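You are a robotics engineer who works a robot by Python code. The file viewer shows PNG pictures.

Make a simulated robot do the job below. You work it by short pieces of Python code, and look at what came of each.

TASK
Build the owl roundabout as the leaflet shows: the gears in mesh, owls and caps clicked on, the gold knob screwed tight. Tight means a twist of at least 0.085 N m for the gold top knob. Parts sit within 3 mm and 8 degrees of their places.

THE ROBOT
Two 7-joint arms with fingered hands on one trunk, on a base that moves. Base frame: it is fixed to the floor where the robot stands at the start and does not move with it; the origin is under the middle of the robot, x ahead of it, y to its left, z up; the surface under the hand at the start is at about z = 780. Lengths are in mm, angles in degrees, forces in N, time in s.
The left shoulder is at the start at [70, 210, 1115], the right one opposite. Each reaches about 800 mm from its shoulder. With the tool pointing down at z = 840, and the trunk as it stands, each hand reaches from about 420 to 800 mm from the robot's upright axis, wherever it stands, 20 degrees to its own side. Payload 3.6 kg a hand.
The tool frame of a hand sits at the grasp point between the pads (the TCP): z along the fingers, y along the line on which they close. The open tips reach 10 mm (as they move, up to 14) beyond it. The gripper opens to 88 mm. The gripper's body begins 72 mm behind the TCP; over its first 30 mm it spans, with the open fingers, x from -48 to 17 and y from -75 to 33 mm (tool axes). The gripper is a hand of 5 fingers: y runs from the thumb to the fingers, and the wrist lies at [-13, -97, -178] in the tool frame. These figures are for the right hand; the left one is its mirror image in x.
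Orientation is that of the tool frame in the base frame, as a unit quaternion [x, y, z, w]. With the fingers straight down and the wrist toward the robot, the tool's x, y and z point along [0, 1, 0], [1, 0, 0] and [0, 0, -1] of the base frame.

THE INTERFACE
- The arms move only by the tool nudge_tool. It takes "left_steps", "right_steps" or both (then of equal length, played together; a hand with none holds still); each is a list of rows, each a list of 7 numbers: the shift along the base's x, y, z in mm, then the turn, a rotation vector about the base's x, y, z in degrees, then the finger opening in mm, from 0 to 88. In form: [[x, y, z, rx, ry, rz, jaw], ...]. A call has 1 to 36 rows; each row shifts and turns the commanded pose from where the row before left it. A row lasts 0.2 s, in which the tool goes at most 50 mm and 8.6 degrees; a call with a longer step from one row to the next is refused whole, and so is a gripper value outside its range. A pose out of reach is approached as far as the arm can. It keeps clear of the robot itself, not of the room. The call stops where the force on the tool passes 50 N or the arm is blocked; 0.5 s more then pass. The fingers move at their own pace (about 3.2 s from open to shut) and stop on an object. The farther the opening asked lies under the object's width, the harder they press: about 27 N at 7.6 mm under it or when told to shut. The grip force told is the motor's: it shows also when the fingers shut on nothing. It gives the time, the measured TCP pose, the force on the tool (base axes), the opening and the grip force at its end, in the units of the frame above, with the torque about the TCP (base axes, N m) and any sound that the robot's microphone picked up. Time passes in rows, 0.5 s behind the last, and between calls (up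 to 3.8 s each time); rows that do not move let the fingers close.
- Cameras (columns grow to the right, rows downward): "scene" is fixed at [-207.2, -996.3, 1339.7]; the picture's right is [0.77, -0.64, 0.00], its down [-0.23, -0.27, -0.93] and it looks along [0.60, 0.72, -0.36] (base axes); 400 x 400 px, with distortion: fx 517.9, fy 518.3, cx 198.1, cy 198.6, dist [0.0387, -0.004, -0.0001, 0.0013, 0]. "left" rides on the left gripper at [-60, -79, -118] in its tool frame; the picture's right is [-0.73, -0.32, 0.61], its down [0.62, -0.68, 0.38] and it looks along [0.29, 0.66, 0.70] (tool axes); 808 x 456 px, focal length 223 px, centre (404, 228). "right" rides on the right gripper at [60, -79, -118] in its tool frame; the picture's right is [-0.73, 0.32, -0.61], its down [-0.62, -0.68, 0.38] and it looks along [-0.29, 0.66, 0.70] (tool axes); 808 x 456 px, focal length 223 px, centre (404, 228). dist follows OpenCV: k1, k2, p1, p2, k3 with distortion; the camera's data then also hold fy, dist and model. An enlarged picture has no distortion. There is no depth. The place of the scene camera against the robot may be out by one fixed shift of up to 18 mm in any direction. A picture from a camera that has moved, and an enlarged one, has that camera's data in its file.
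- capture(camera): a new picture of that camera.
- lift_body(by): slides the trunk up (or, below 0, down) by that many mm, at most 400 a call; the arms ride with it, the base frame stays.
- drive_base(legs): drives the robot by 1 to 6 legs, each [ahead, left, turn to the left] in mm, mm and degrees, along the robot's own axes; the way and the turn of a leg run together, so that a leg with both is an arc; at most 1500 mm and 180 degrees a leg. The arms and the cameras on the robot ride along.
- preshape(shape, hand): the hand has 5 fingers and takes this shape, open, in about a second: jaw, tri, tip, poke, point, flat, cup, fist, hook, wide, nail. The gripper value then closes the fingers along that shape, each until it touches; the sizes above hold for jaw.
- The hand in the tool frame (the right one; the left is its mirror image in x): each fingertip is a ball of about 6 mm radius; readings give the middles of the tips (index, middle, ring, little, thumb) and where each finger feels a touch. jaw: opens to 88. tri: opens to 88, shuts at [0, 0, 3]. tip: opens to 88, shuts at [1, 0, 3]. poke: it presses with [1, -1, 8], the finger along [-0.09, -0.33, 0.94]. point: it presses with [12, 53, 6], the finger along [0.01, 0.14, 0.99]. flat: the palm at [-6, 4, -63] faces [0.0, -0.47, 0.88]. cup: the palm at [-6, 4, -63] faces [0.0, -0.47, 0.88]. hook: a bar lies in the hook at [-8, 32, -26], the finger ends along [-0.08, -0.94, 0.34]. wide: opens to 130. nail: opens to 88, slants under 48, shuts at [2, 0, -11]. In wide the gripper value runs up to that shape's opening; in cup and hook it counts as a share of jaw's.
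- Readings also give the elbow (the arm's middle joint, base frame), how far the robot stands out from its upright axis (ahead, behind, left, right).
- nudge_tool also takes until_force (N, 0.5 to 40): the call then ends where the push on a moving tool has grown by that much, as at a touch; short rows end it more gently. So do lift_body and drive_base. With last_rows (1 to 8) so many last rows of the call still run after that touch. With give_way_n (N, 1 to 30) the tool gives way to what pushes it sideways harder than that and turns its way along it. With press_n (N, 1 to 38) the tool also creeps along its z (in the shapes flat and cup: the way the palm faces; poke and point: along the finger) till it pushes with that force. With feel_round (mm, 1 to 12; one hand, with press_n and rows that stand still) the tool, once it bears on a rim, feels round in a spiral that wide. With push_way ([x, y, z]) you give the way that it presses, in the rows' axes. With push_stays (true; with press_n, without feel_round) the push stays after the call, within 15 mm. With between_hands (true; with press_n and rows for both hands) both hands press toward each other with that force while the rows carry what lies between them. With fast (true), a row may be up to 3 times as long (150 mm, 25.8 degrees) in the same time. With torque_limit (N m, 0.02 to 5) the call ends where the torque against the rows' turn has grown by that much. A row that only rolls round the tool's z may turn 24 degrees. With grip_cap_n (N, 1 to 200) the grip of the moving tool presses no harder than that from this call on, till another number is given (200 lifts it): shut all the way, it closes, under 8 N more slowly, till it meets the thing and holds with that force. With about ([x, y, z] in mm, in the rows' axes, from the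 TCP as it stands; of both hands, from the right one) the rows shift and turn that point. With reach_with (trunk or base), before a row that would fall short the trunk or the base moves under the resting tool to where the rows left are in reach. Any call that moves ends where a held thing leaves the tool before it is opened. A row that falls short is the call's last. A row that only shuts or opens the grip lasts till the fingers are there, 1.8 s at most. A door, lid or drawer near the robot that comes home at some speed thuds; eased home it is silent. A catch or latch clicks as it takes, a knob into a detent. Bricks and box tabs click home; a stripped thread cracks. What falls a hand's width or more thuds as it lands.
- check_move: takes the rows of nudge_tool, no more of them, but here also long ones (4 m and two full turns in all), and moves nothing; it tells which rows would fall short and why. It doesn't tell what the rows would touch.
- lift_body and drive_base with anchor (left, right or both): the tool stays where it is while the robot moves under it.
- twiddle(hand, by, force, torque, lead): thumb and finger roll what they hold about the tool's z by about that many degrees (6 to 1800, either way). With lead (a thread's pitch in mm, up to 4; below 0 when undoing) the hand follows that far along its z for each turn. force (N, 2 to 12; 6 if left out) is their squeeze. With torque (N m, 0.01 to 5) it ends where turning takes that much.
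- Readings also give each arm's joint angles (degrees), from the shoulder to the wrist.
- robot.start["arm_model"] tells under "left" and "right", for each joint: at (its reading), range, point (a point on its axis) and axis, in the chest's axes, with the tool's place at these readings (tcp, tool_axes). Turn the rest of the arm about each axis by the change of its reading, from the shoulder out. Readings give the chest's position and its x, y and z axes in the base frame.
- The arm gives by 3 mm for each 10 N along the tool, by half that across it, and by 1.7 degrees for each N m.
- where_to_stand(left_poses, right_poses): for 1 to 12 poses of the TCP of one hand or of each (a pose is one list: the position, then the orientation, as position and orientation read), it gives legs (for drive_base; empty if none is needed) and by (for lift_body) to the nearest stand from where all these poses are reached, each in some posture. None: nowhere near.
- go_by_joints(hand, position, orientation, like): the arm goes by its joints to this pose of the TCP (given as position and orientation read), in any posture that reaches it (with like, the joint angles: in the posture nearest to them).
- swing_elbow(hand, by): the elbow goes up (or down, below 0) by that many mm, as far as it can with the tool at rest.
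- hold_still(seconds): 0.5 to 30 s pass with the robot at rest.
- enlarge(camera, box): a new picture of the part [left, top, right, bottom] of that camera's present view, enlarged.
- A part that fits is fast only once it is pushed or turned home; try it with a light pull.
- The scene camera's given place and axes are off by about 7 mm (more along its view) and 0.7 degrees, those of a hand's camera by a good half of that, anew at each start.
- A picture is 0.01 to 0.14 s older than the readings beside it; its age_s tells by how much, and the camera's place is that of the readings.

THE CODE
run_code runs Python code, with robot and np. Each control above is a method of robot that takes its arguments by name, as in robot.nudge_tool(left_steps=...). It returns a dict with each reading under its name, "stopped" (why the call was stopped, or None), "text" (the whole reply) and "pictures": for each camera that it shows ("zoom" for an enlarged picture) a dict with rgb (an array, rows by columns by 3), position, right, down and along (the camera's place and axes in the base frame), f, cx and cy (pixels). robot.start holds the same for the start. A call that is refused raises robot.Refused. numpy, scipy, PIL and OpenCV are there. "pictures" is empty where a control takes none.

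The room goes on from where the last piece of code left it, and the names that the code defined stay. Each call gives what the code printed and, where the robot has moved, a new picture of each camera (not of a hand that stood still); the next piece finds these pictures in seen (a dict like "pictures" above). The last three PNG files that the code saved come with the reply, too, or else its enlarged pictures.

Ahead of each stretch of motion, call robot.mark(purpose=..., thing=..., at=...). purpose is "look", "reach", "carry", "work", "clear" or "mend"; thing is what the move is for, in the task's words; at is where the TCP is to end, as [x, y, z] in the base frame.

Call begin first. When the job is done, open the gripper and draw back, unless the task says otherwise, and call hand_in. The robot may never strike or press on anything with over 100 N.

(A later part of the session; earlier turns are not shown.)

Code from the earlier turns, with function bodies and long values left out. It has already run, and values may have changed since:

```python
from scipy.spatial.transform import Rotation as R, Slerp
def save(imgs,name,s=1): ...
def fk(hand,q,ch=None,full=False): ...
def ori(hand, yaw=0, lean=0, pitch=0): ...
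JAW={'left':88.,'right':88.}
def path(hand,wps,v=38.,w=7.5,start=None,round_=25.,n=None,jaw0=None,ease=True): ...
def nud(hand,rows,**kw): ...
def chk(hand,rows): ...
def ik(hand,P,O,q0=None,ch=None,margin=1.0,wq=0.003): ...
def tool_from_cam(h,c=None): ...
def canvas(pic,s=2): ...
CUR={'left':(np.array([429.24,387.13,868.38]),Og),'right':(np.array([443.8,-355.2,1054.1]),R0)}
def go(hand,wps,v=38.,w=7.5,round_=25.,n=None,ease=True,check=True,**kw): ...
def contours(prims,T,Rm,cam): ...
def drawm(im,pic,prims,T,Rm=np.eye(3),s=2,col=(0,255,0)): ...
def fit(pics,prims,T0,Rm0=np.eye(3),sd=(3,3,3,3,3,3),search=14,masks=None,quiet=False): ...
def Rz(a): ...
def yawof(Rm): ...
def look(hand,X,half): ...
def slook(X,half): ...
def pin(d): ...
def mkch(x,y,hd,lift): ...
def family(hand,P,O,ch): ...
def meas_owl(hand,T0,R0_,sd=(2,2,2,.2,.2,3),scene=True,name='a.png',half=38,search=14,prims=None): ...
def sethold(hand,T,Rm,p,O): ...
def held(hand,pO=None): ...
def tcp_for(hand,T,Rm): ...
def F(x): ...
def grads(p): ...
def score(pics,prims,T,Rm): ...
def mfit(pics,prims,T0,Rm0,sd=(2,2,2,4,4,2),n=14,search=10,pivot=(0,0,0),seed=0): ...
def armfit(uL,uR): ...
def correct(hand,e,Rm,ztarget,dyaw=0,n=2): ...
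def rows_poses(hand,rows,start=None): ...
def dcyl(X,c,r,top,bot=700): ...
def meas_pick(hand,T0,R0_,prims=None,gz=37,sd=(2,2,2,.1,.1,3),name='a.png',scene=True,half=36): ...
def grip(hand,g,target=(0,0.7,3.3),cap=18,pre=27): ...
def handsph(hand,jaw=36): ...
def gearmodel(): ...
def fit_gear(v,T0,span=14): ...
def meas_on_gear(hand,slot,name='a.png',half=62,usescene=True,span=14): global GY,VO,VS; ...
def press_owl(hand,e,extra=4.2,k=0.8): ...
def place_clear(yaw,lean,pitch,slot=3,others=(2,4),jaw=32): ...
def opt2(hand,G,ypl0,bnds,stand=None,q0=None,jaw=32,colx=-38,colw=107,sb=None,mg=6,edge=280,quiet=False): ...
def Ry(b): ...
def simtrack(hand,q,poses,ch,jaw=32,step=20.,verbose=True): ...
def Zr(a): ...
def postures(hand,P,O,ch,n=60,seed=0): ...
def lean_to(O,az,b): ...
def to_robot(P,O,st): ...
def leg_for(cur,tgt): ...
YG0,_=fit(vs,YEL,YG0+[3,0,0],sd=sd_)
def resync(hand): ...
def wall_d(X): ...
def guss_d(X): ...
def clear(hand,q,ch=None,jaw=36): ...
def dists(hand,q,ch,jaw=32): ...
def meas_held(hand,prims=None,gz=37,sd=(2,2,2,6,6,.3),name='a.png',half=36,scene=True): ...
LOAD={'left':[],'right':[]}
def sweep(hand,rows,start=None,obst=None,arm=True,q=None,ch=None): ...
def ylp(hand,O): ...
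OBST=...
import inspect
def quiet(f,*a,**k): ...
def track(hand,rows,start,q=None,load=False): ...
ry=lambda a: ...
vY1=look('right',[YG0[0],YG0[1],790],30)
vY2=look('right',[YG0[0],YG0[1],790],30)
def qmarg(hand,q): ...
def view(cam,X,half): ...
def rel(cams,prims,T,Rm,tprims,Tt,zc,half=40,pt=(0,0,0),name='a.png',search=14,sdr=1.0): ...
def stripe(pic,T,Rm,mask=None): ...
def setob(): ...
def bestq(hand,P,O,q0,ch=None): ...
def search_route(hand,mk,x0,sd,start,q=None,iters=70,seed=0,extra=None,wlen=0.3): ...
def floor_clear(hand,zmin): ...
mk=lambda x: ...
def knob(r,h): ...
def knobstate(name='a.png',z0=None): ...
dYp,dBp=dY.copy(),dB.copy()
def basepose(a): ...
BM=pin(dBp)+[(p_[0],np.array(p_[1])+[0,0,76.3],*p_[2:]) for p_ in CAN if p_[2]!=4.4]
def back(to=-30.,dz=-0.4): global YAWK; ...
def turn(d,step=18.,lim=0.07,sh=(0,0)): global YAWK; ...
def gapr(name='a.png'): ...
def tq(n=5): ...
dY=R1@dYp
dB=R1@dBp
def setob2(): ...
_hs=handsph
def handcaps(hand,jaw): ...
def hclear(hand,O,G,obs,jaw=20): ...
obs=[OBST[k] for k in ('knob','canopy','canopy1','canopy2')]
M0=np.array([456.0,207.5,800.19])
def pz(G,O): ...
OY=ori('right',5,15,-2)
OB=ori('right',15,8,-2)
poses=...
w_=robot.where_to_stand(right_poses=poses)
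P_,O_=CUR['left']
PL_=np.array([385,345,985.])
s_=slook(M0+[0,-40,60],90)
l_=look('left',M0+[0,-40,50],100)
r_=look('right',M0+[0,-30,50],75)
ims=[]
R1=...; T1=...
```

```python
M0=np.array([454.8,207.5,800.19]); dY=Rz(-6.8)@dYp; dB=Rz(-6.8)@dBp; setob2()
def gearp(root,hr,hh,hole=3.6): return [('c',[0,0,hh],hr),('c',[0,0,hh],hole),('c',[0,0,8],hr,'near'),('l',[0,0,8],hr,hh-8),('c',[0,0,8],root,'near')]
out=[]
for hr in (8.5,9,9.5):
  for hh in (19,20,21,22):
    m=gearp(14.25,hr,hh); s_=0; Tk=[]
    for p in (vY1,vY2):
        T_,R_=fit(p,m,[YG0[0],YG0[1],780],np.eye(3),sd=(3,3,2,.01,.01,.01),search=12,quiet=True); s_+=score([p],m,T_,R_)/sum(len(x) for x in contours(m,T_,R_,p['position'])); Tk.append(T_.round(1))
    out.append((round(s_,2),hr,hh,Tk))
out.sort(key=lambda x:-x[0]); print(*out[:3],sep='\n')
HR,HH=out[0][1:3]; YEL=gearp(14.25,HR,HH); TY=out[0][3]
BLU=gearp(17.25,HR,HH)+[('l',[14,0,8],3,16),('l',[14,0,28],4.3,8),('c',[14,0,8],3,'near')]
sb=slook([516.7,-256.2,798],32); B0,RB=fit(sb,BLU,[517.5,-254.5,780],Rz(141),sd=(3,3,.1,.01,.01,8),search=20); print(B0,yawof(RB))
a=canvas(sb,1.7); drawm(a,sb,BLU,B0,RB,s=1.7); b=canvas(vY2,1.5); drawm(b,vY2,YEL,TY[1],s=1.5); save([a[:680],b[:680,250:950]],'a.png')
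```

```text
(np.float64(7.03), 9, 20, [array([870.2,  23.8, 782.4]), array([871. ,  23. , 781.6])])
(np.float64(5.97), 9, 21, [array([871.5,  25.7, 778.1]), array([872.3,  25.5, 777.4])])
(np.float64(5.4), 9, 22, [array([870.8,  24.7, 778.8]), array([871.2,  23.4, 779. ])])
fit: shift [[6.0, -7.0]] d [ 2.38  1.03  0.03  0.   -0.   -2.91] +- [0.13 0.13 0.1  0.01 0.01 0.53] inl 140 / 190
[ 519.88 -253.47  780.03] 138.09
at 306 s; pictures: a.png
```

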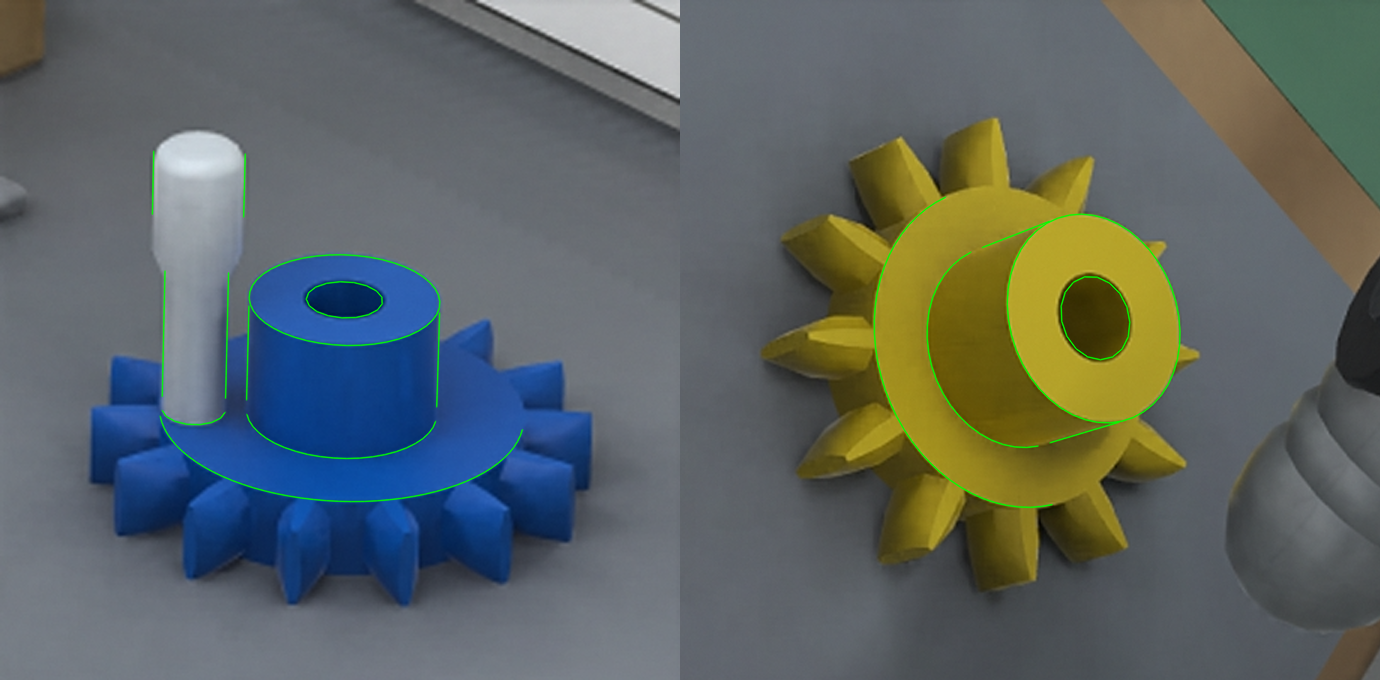

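```python
YEL=gearp(14.25,9,20,3.75); BLU=gearp(17.25,9,20,3.75)+[('l',[14,0,8],3,14),('l',[14,0,26],4.25,9),('c',[14,0,8],3,'near')]
resync('right'); P_,O_=CUR['right']; JAW['right']=14
OBp=ori('right',21,8,-1.5); PB=B0+[0,0,16.2]-OBp.apply([0,.3,3])
wp=[(P_+[0,-12,45],O_,22),((470,0,885),ori('right',80,2,0),30),((505,-215,885),OBp,30),(PB+[0,0,38],OBp,30)]
rows=path('right',wp,start=CUR['right'],round_=20); sweep('right',rows)
if chk('right',rows+[[0,0,-38,0,0,0,30]]):
    robot.mark(purpose="reach",thing="blue gear",at=[float(x) for x in PB])
    r=go('right',wp,round_=20)
    g,Rm=meas_pick('right',B0,RB,BLU,16.2,sd=(2,2,2,.1,.1,2),half=36,scene=True)
```

```text
{'canopy': (29.8, 7, 1.7), 'canopy1': (37.4, 7, 1.7), 'red': (30.0, 4, 0.0), 'owls': (29.0, 7, 0.0), 'pinY': (5.2, 7, 0.0), 'pinB': (12.9, 3, 0.0)} q end [-61.  62. -29. 102. -79. -37. 151.] elbow [ 475. -414. 1290.] ik err 0.2 limit (0, 1, 9.7)
17 rows: every row is in reach
stopped: None | t 310.4
  right [521.9, -254.8, 834.6] [0.566, 0.822, 0.03, -0.063] F [-0.3, -0.4, -0.5] T [0.01, -0.05, -0.04] gap 28.1 grip 0.1
    tips [[7.4, 20.8, 3.4], [-7.0, 20.5, 3.1], [-19.8, -6.0, -47.7], [-31.3, -7.5, -51.5], [0.4, -21.5, 3.2]] q [-53.1, 66.5, -41.4, 101.2, -76.1, -42.8, 153.3] elbow [503.5, -409.4, 1288.0]
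   * right joints allow a turn about the tool's z of : [110.0, -80.0]
    CUR [ 519.82 -253.93  837.2 ] cam-derived [ 521.8  -254.95  835.79] rot err [-0.03 -0.08 -0.1 ]
seen at [ 518.81 -254.73  781.47] tilt [-0.03 -0.05] yaw 138.99 grip point in tool [-4.04 -1.77 37.98]
at 310 s; pictures: scene, right, a.png
```

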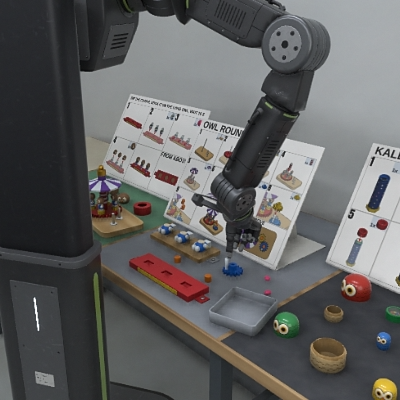

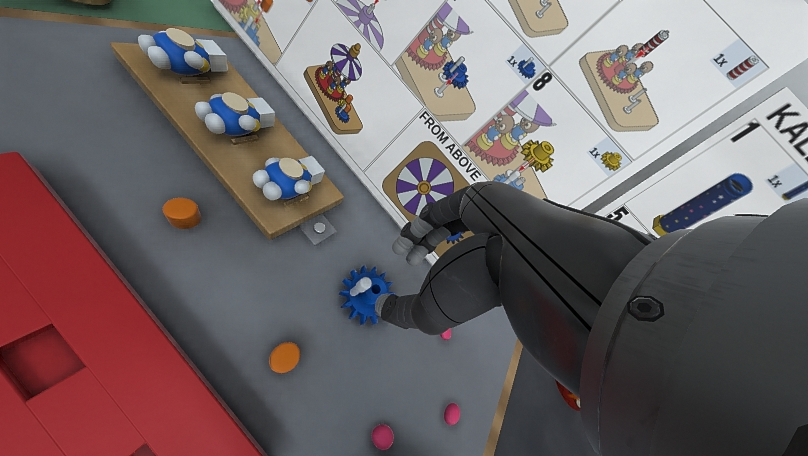

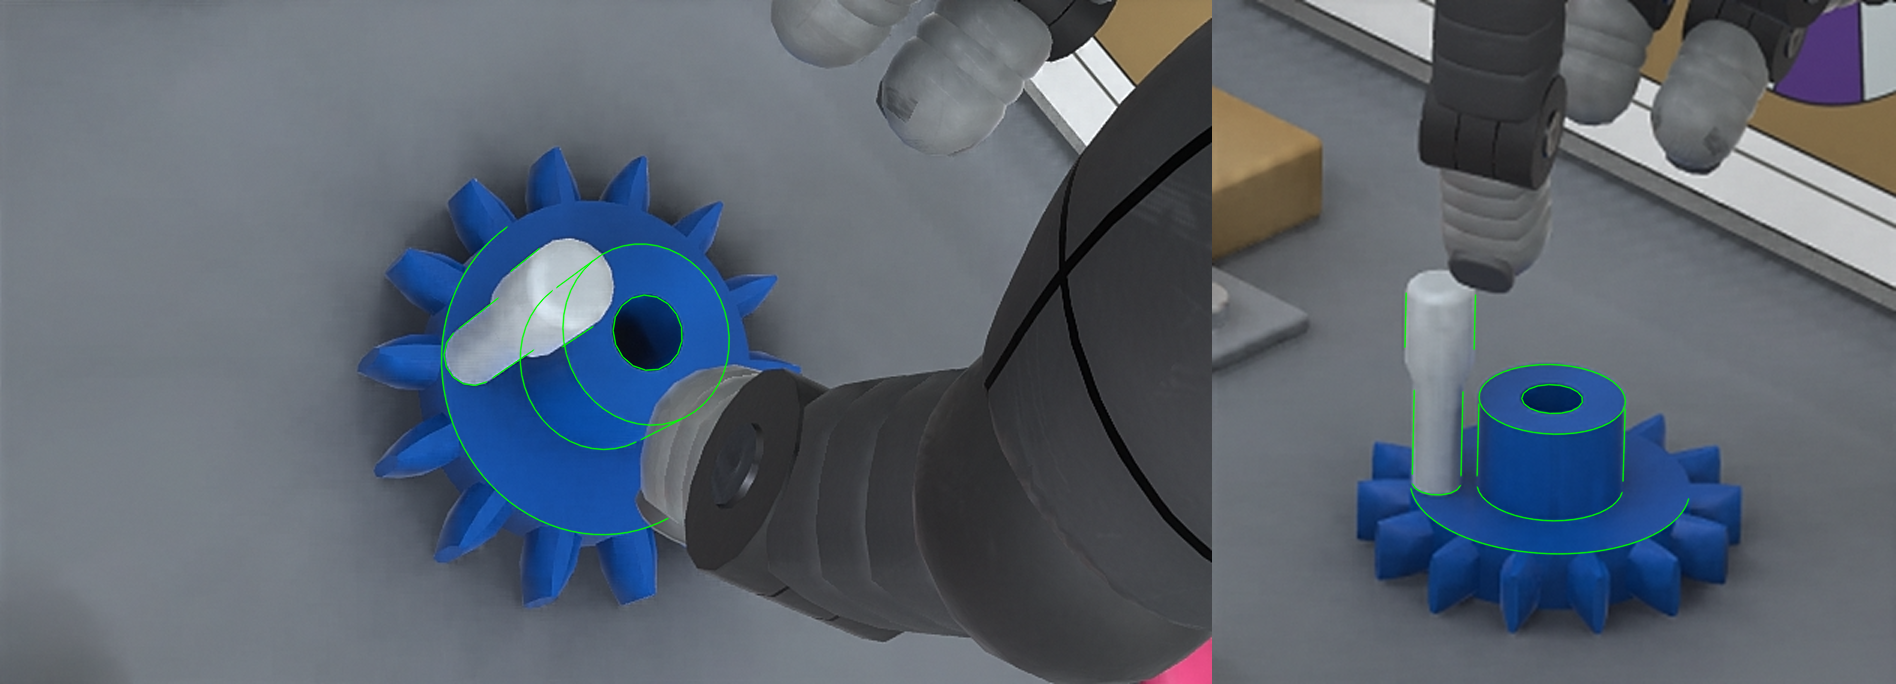

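```python
dsh=CUR['right'][0]-tool_from_cam('right')[0]
vC1=look('right',[450,-135,788],20); vC2=look('right',[447,-249,788],20); sC1=slook([450,-135,788],20); sC2=slook([447,-249,788],20)
save([vC1['rgb'][:400,200:600],vC2['rgb'][:400,200:600],sC1,sC2],'b.png')
r=go('right',[(PB+[0,0,22],OBp,30),(PB+[0,0,0.8],OBp,30)],v=14,round_=4,until_force=3)
g,Rm=meas_pick('right',B0,RB,BLU,16.2,sd=(2,2,2,.1,.1,2),half=36,scene=True)
```

```text
stopped: None | t 312.3
  right [516.8, -256.1, 800.0] [0.566, 0.822, 0.03, -0.063] F [0.1, -0.5, 0.7] T [0.02, 0.0, -0.01] gap 28.1 grip 0.1
    tips [[7.4, 20.8, 3.4], [-7.0, 20.5, 3.1], [-19.8, -6.0, -47.7], [-31.3, -7.5, -51.5], [0.4, -21.5, 3.2]] q [-48.0, 59.7, -42.8, 92.4, -81.4, -38.9, 156.0] elbow [479.6, -399.6, 1256.4]
   * right joints allow a turn about the tool's z of : [130.0, -120.0]
    CUR [ 519.82 -253.93  800.  ] cam-derived [ 515.87 -255.28  800.3 ] rot err [-0.01 -0.02 -0.08]
seen at [ 517.45 -254.92  780.26] tilt [-0.04  0.07] yaw 138.9 grip point in tool [-0.73  1.69  3.73]
at 312 s; pictures: scene, right, b.png, a.png
```

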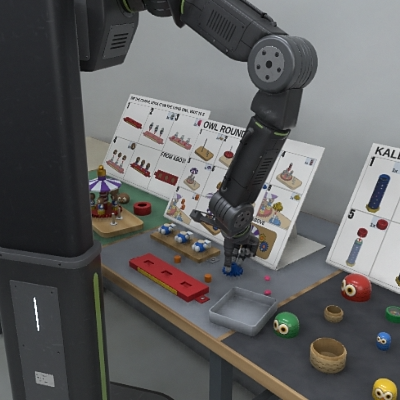

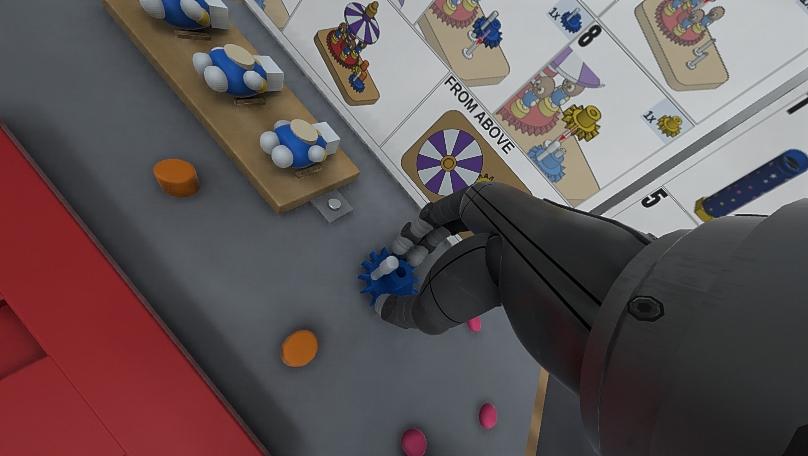

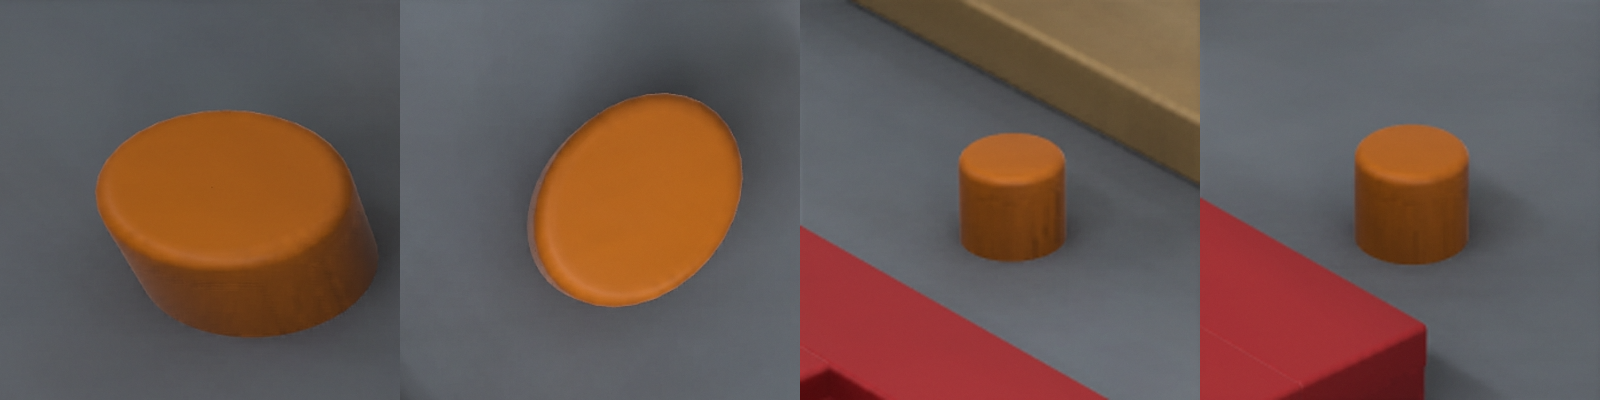

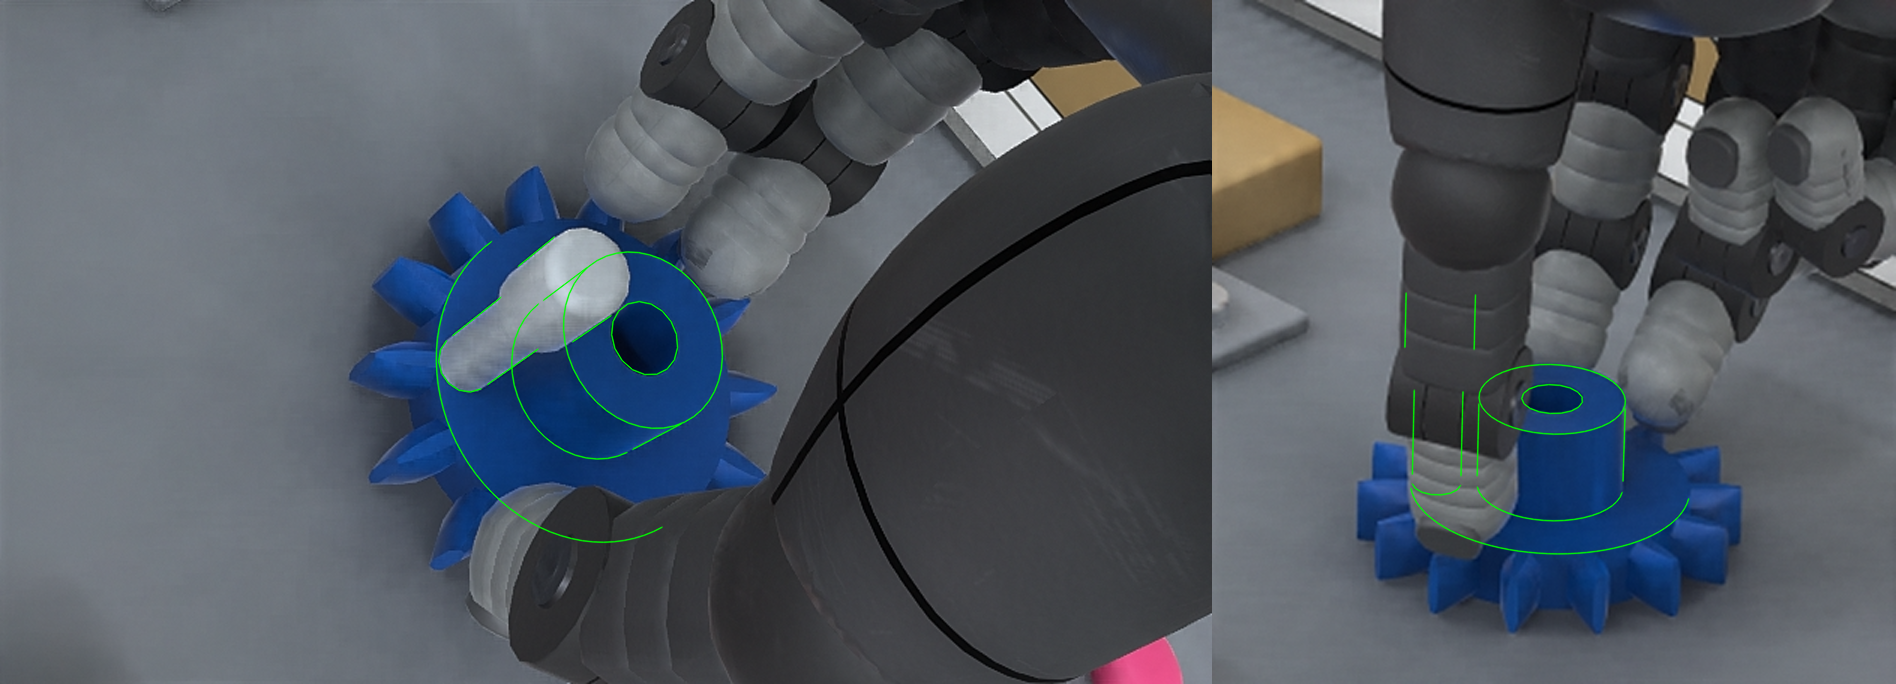

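```python
r=grip('right',g,target=(0,0.6,3.0),cap=10,pre=25)
T,Rm=meas_held('right',BLU,16.2,sd=(2,2,2,3,3,3),half=36,scene=True); print(T,yawof(Rm))
LOAD['right']=[(19*np.cos(a),19*np.sin(a),4,5) for a in np.arange(0,6.28,0.5236)]
Bp=M0+dB; Pm,Om=tcp_for('right',Bp+[0,0,38],Rz(150)); print(ylp('right',Om))
P_=CUR['right'][0]
wp=[(P_+[0,0,35],OBp,0),(P_+[-35,45,80],OBp,0),(Pm+[-6,-45,25],Om,0),(Pm,Om,0)]
rows=path('right',wp,start=CUR['right'],round_=18); sweep('right',rows+[[0,0,-19,0,0,0,0]]*2+[[0,0,0,0,0,0,28]]); chk('right',rows+[[0,0,-38,0,0,0,0]])
```

```text
stopped: None | t 314.5
  right [517.9, -256.9, 799.6] [0.566, 0.822, 0.03, -0.063] F [0.5, -0.8, 0.1] T [0.02, -0.02, 0.02] gap 11.2 grip 8.5
    tips [[7.7, 11.3, 3.1], [-7.5, 10.0, 3.1], [-20.4, -5.9, -51.3], [-30.2, -6.5, -56.8], [1.1, -12.8, 2.7]] q [-47.9, 59.7, -42.8, 92.2, -81.4, -38.7, 156.1] elbow [484.6, -400.7, 1256.8]
   * left_mean force : [-0.05, 0.17, 0.04]
   * right_mean force : [-0.08, 0.0, 0.81]
   * right_touch : [[4.8, 8.2, 3.1], [-5.7, 8.4, 6.8], None, None, [-0.2, -7.8, 1.4]]
   * right joints allow a turn about the tool's z of : [130.0, -120.0]
held: tilt [ 0.7  -0.09] change [ 0.11  0.78 -2.28] grip point in tool [-0.22 -0.08  2.76]
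[ 517.85 -255.71  780.68] 136.59
[34.3  7.7 -0.8]
{'knob': (44.8, 6, 16.3), 'canopy': (7.9, 6, 14.3), 'canopy1': (15.9, 6, 14.3), 'canopy2': (29.9, 6, 14.0), 'red': (16.1, 0, 16.3), 'owls': (14.6, 6, 16.3), 'pinY': (1.2, 3, 17.0), 'pinB': (1.1, 2, 15.3), 'load:canopy': (37.8, '', 14.0), 'load:canopy1': (42.3, '', 14.0), 'load:red': (17.8, '', 16.0), 'load:owls': (26.1, '', 16.0), 'load:pinY': (12.5, '', 16.0), 'load:pinB': (10.7, '', 16.0), 'owlleaf': (42.0, 'hand', 0.0)} q end [-20.  18. -58. 100. -43. -54.  79.] elbow [ 401. -236. 1103.] ik err 0.2 limit (9, 1, 3.7)
15 rows: every row is in reach
at 315 s; pictures: scene, right, a.png
```

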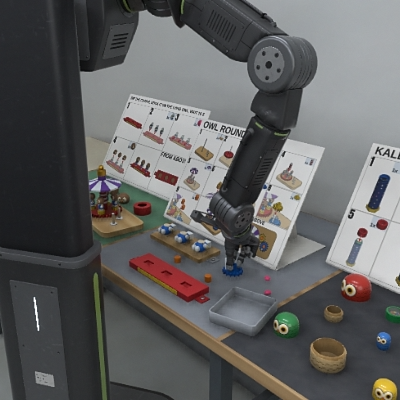

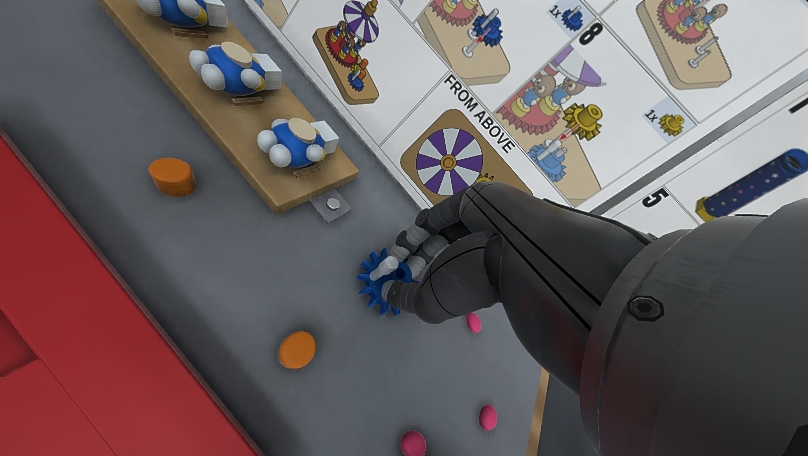

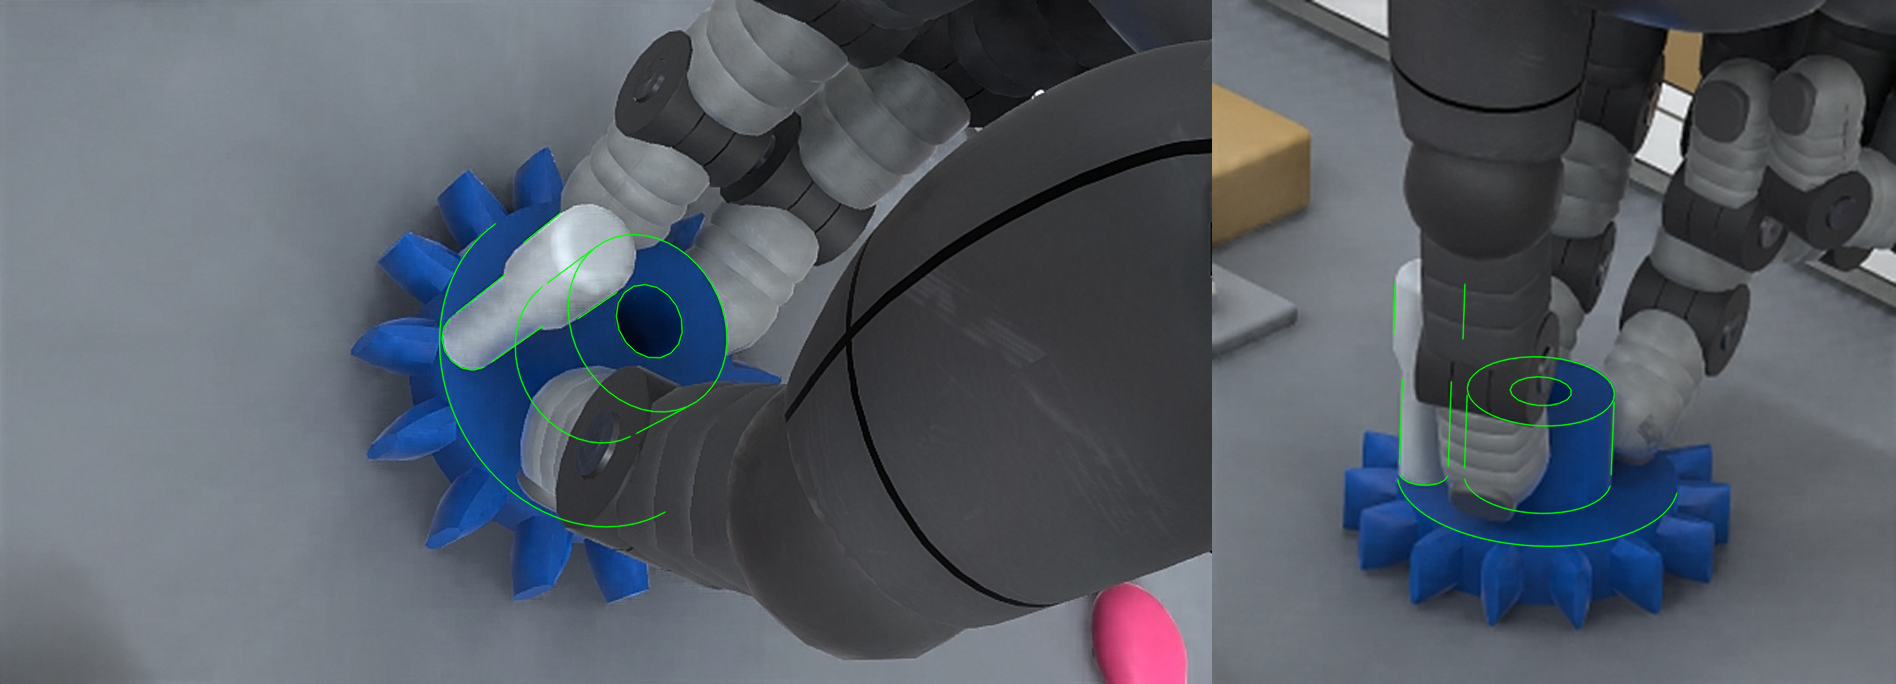

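```python
robot.mark(purpose="carry",thing="blue gear",at=[float(x) for x in Pm-[0,0,38]])
r=go('right',wp,round_=18)
T,Rm=meas_held('right',BLU,16.2,sd=(2,2,2,3,3,3),half=36,scene=False,name='b.png'); print(T,yawof(Rm))
def over_pin(prims,T,Rm,Pp,own,name='a.png',half=42,pinm=None):
    """offset of the held part from the pin Pp; own: prims (frame M0) seen by the hand camera"""
    pinm=pinm or pin(np.zeros(3))
    v=look('right',Pp+[0,0,28],half+8); Tb,Rb=fit(v,own,M0,np.eye(3),sd=(3,3,1.5,.01,.01,.01),search=22,quiet=True); Ta,Ra=fit(v,prims,T,Rm,sd=(1,1,1,.3,.3,.3),search=4,quiet=True)
    d1=Ta-(Tb-M0+Pp); s=slook(Pp+[0,0,30],half); Tb2,_=fit(s,pinm,Pp,np.eye(3),sd=(2,2,2,.01,.01,.01),search=15,quiet=True); Ta2,Ra2=fit(s,prims,Tb2+d1,Rm,sd=(2,2,2,.3,.3,.3),search=15,quiet=True)
    d2=Ta2-Tb2; A=[];b=[]
    for p,d,wd in ((v,d1,0.25),(s,d2,0.0)):
        u=Pp+[0,0,30]-p['position']; u/=np.linalg.norm(u); W=np.eye(3)-(1-wd)*np.outer(u,u); A.append(W); b.append(W@d)
    e=np.linalg.lstsq(np.vstack(A),np.concatenate(b),rcond=None)[0]; print('hand',d1,'scene',d2,'=>',e,'resid',np.vstack(A)@e-np.concatenate(b),'base shift',Tb-M0,Tb2-Pp)
    a=canvas(v,1.5); drawm(a,v,prims,Ta,Ra,s=1.5); drawm(a,v,own,Tb,Rb,s=1.5,col=(255,0,255)); c=canvas(s,1.71); drawm(c,s,prims,Ta2,Ra2,s=1.71); drawm(c,s,pinm,Tb2,s=1.71,col=(255,0,255)); save([a,c[:684]],name)
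    return e
e=over_pin(BLU,T,Rm,Bp,pin(dY)+[('c',dB,9),('l',dB,3.25,10)])
```

```text
stopped: None | t 318.6
  right [429.9, 115.5, 858.1] [0.467, 0.882, 0.024, -0.06] F [0.1, 0.4, -0.3] T [-0.02, -0.01, 0.0] gap 10.0 grip 10.2
    tips [[7.1, 9.9, 3.6], [-7.5, 10.0, 3.1], [-21.5, -4.3, -54.4], [-31.0, -4.9, -58.7], [-1.2, -12.4, 2.3]] q [-20.8, 21.5, -60.6, 109.7, -41.1, -61.1, 76.1] elbow [405.8, -248.6, 1107.2]
   * right_touch : [[3.8, 8.3, 2.9], [-5.2, 8.5, 4.5], None, None, [0.9, -7.4, 2.0]]
   * right joints allow a turn about the tool's z of : [40.0, -120.0]
    CUR [432.06 118.33 857.15] cam-derived [430.77 116.58 858.43] rot err [-0.07 -0.   -0.14]
held: tilt [ 3.27 -1.  ] change [1.11 3.25 1.42] grip point in tool [-0.78  0.06  2.9 ]
[430.08 116.55 839.28] 151.26
hand [-1.59 -1.82 36.77] scene [-2.74 -1.75 38.13] => [-2.52 -1.78 38.08] resid [-0.33  0.1   0.27  0.18 -0.11 -0.02] base shift [-0.18 -0.01  2.29] [0.33 0.22 0.15]
at 319 s; pictures: scene, right, b.png, a.png
```

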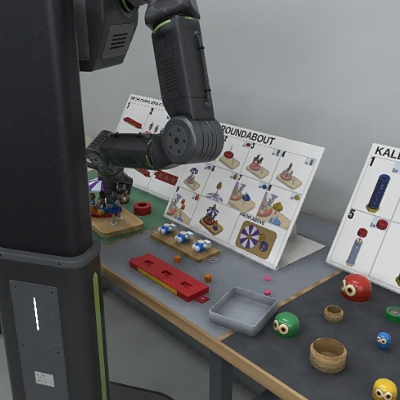

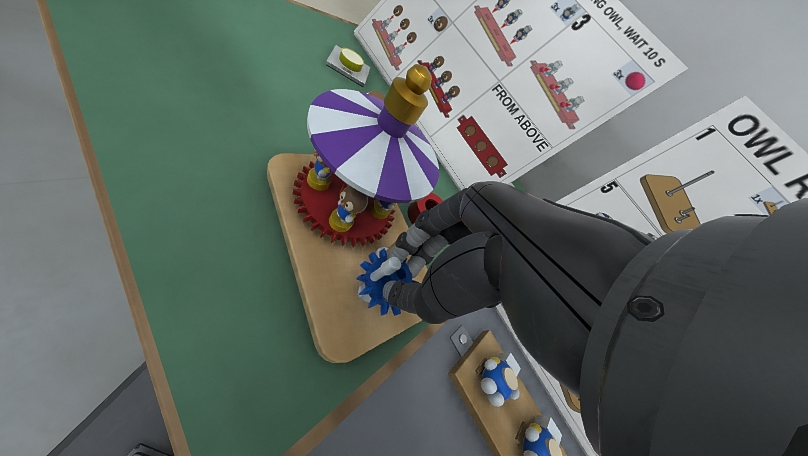

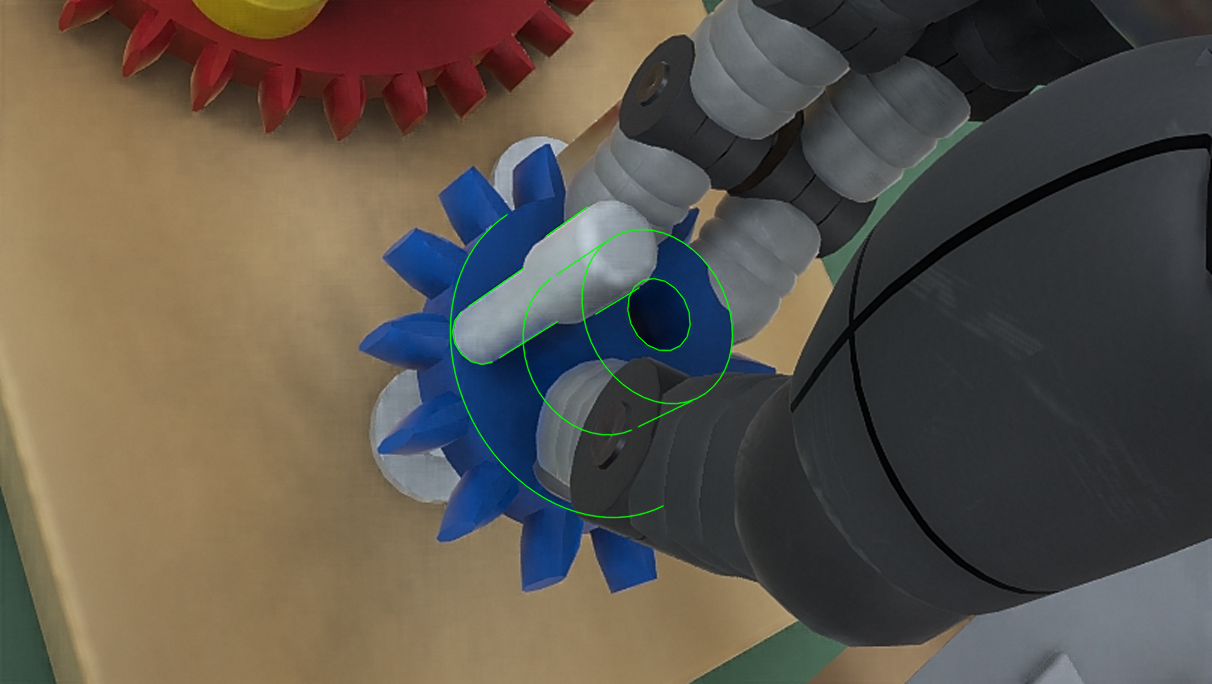

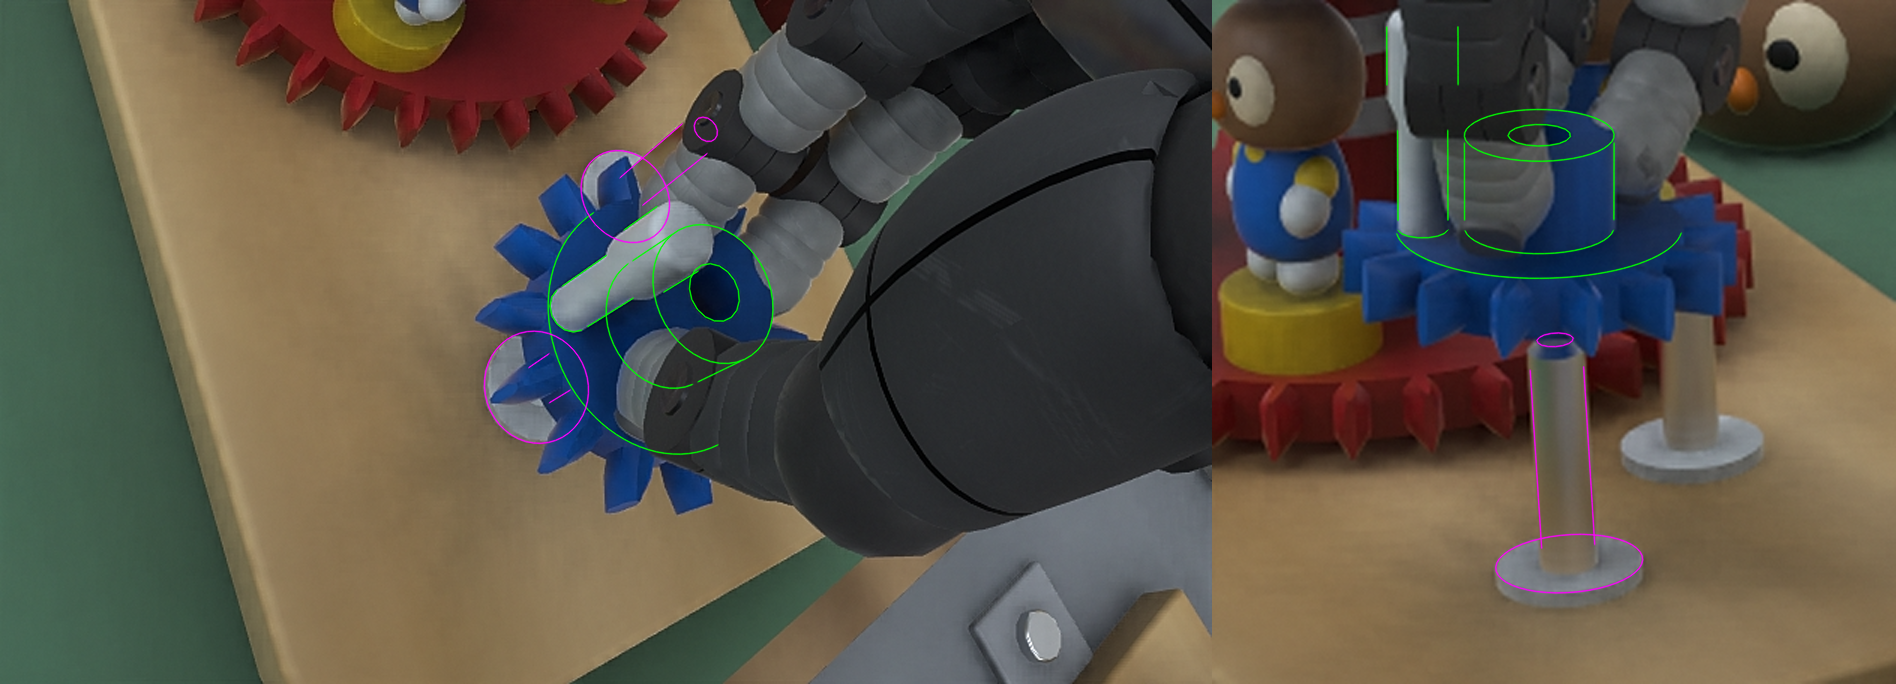

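```python
r=correct('right',e*[0.85,0.85,1],Rm,32.6,dyaw=-1)
T,Rm=meas_held('right',BLU,16.2,sd=(1,1,1,1,1,1),half=36,scene=False,name='b.png'); print(T,yawof(Rm))
e=over_pin(BLU,T,Rm,Bp,pin(dY)+[('c',dB,9),('l',dB,3.25,10)])
sweep('right',[[0,0,-16,0,0,0,0]]*2+[[0,0,0,0,0,0,23]])
```

```text
stopped: None | t 319.6
  right [432.3, 117.2, 853.0] [0.473, 0.88, 0.034, -0.032] F [-0.6, 0.0, -0.6] T [0.01, -0.02, -0.02] gap 10.0 grip 9.9
    tips [[7.1, 9.9, 3.6], [-7.5, 10.0, 3.1], [-21.5, -4.3, -54.4], [-31.0, -4.9, -58.7], [-1.2, -12.4, 2.3]] q [-21.2, 19.6, -61.0, 106.8, -46.5, -61.8, 78.0] elbow [401.2, -240.6, 1102.7]
   * right_touch : [[3.6, 7.6, 3.1], [-5.0, 8.3, 5.1], None, None, [-0.4, -8.2, 1.8]]
   * right joints allow a turn about the tool's z of : [40.0, -120.0]
    CUR [433.12 120.18 851.68] cam-derived [431.66 117.36 853.17] rot err [ 0.35 -0.09  0.05]
held: tilt [-0.57 -0.49] change [ 0.07 -0.48  0.11] grip point in tool [-0.76 -0.02  2.81]
[432.15 117.12 834.11] 150.59
hand [ 1.32 -0.22 31.61] scene [ 0.17  0.03 32.37] => [ 0.42 -0.13 32.47] resid [-0.4   0.11  0.11  0.27 -0.11  0.09] base shift [-0.97 -1.02  2.18] [ 0.15 -0.16  0.35]
{'knob': (43.6, 6, 3.0), 'canopy': (5.8, 6, 0.3), 'canopy1': (13.8, 6, 0.0), 'canopy2': (27.8, 6, 0.0), 'red': (16.4, 0, 3.0), 'owls': (13.4, 6, 3.0), 'pinY': (1.3, 4, 2.3), 'pinB': (-0.8, 2, 2.0), 'load:canopy': (41.8, '', 0.0), 'load:red': (16.0, '', 2.0), 'load:owls': (24.3, '', 2.0), 'load:pinY': (10.3, '', 2.0), 'load:pinB': (8.6, '', 2.0)} q end [-19.  18. -60.  99. -47. -58.  82.] elbow [ 401. -229. 1100.] ik err 0.1 limit (19, 6, 0.0)
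at 320 s; pictures: scene, right, b.png, a.png
```

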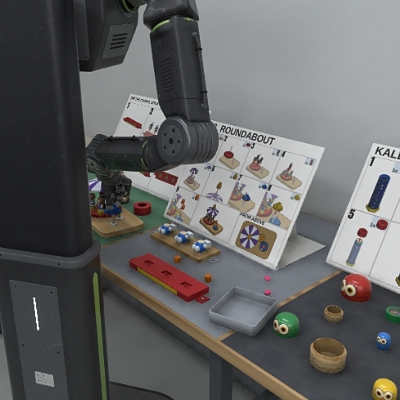

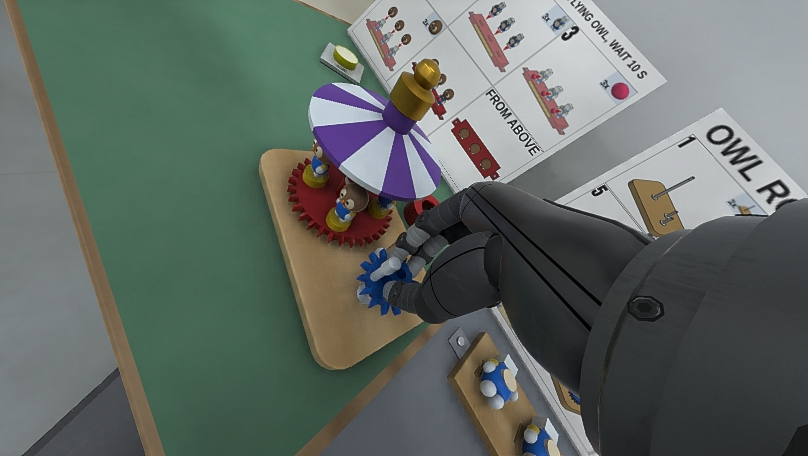

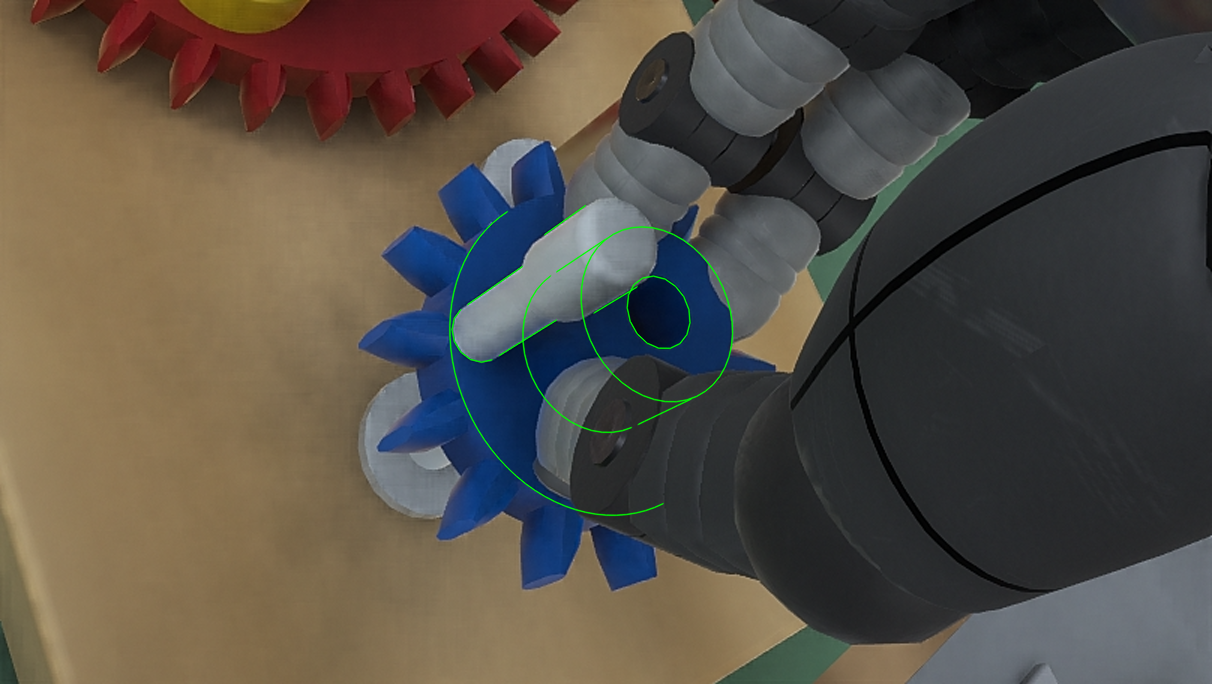

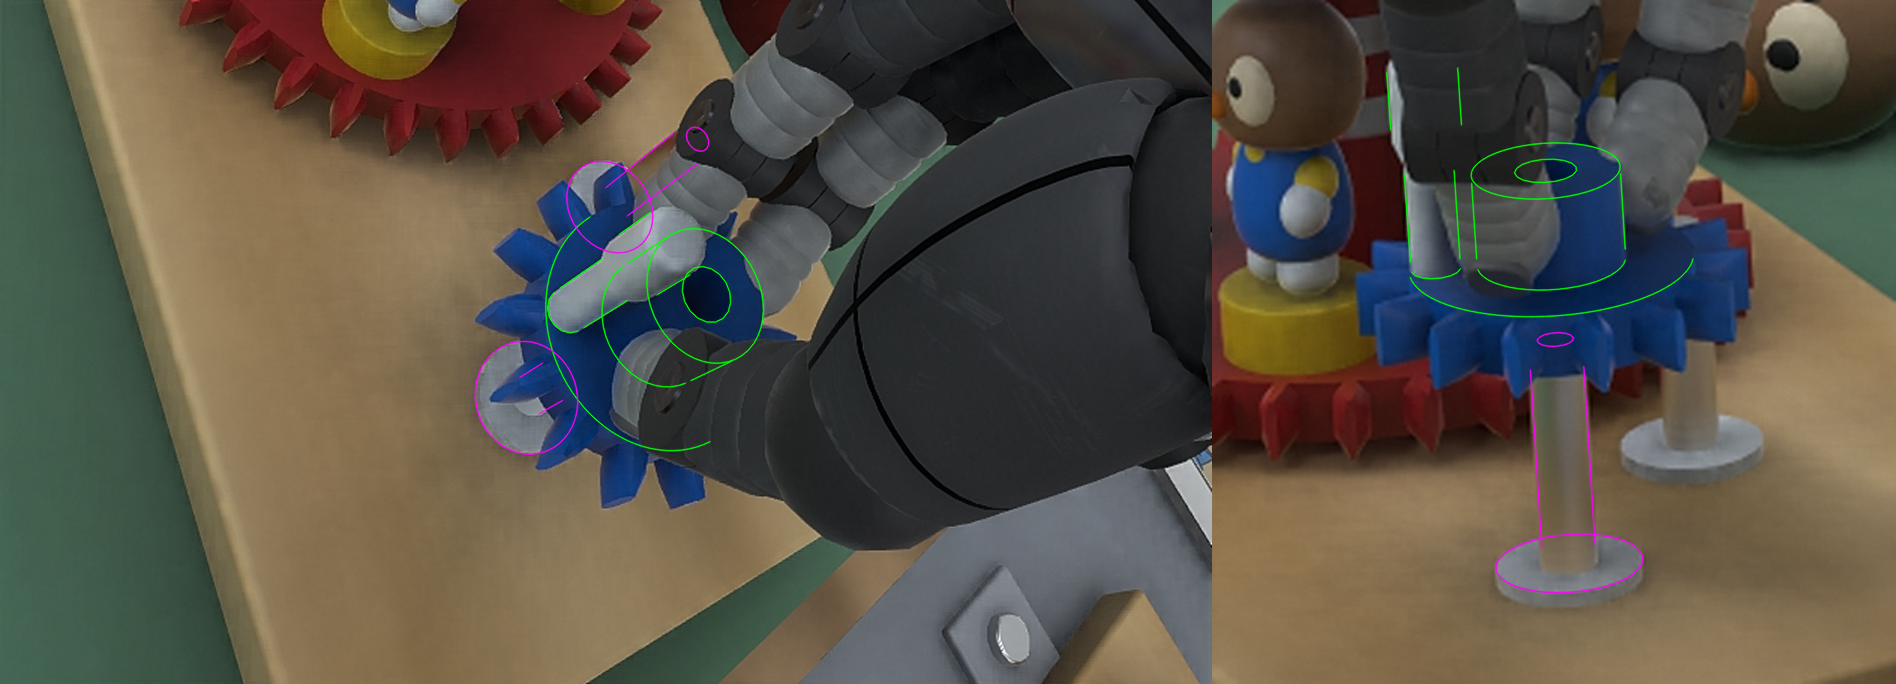

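```python
rows=[[-0.2,0,-2,0,0,0,0],[0,0,-2,0,0,0,0],[0,0,-3,0,0,0,0]]+[[0,0,-5,0,0,0,0]]*4+[[0,0,-3,0,0,0,0],[0,0,-2,0,0,0,0],[0,0,-1,0,0,0,0]]
r=nud('right',rows,until_force=3.5); resync('right'); print(CUR['right'][0])
T,Rm=meas_held('right',BLU,16.2,sd=(1,1,1,1,1,1),half=36,scene=False,name='b.png'); print(T,yawof(Rm))
e=over_pin(BLU,T,Rm,Bp,pin(dY),pinm=pin(dY-dB))
```

```text
stopped: None | t 322.0
  right [430.9, 117.8, 819.3] [0.473, 0.88, 0.034, -0.032] F [1.4, -1.1, 0.1] T [0.02, -0.01, 0.0] gap 10.2 grip 9.9
    tips [[8.1, 9.6, 3.2], [-8.4, 10.6, 3.2], [-21.5, -4.3, -54.4], [-31.0, -4.9, -58.7], [-0.6, -10.5, 2.2]] q [-20.2, 17.7, -60.4, 98.8, -48.6, -57.1, 82.4] elbow [399.7, -231.4, 1099.2]
   * right_touch : [[4.7, 7.8, 3.3], [-4.5, 7.9, 4.9], None, None, [0.4, -6.1, 2.6]]
   * right joints allow a turn about the tool's z of : [50.0, -120.0]
[432.01 117.88 819.7 ]
held: tilt [0.02 0.14] change [-0.64  0.66  0.61] grip point in tool [-0.67  0.31  2.76]
[433.68 117.79 801.1 ] 151.13
hand [-2.05 -3.73  2.46] scene [-2.58 -3.74  2.37] => [-2.35 -3.7   2.47] resid [-0.21  0.04 -0.11  0.18 -0.04  0.14] base shift [ 3.82  3.11 -1.44] [0.41 0.43 0.11]
at 322 s; pictures: scene, right, b.png, a.png
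```

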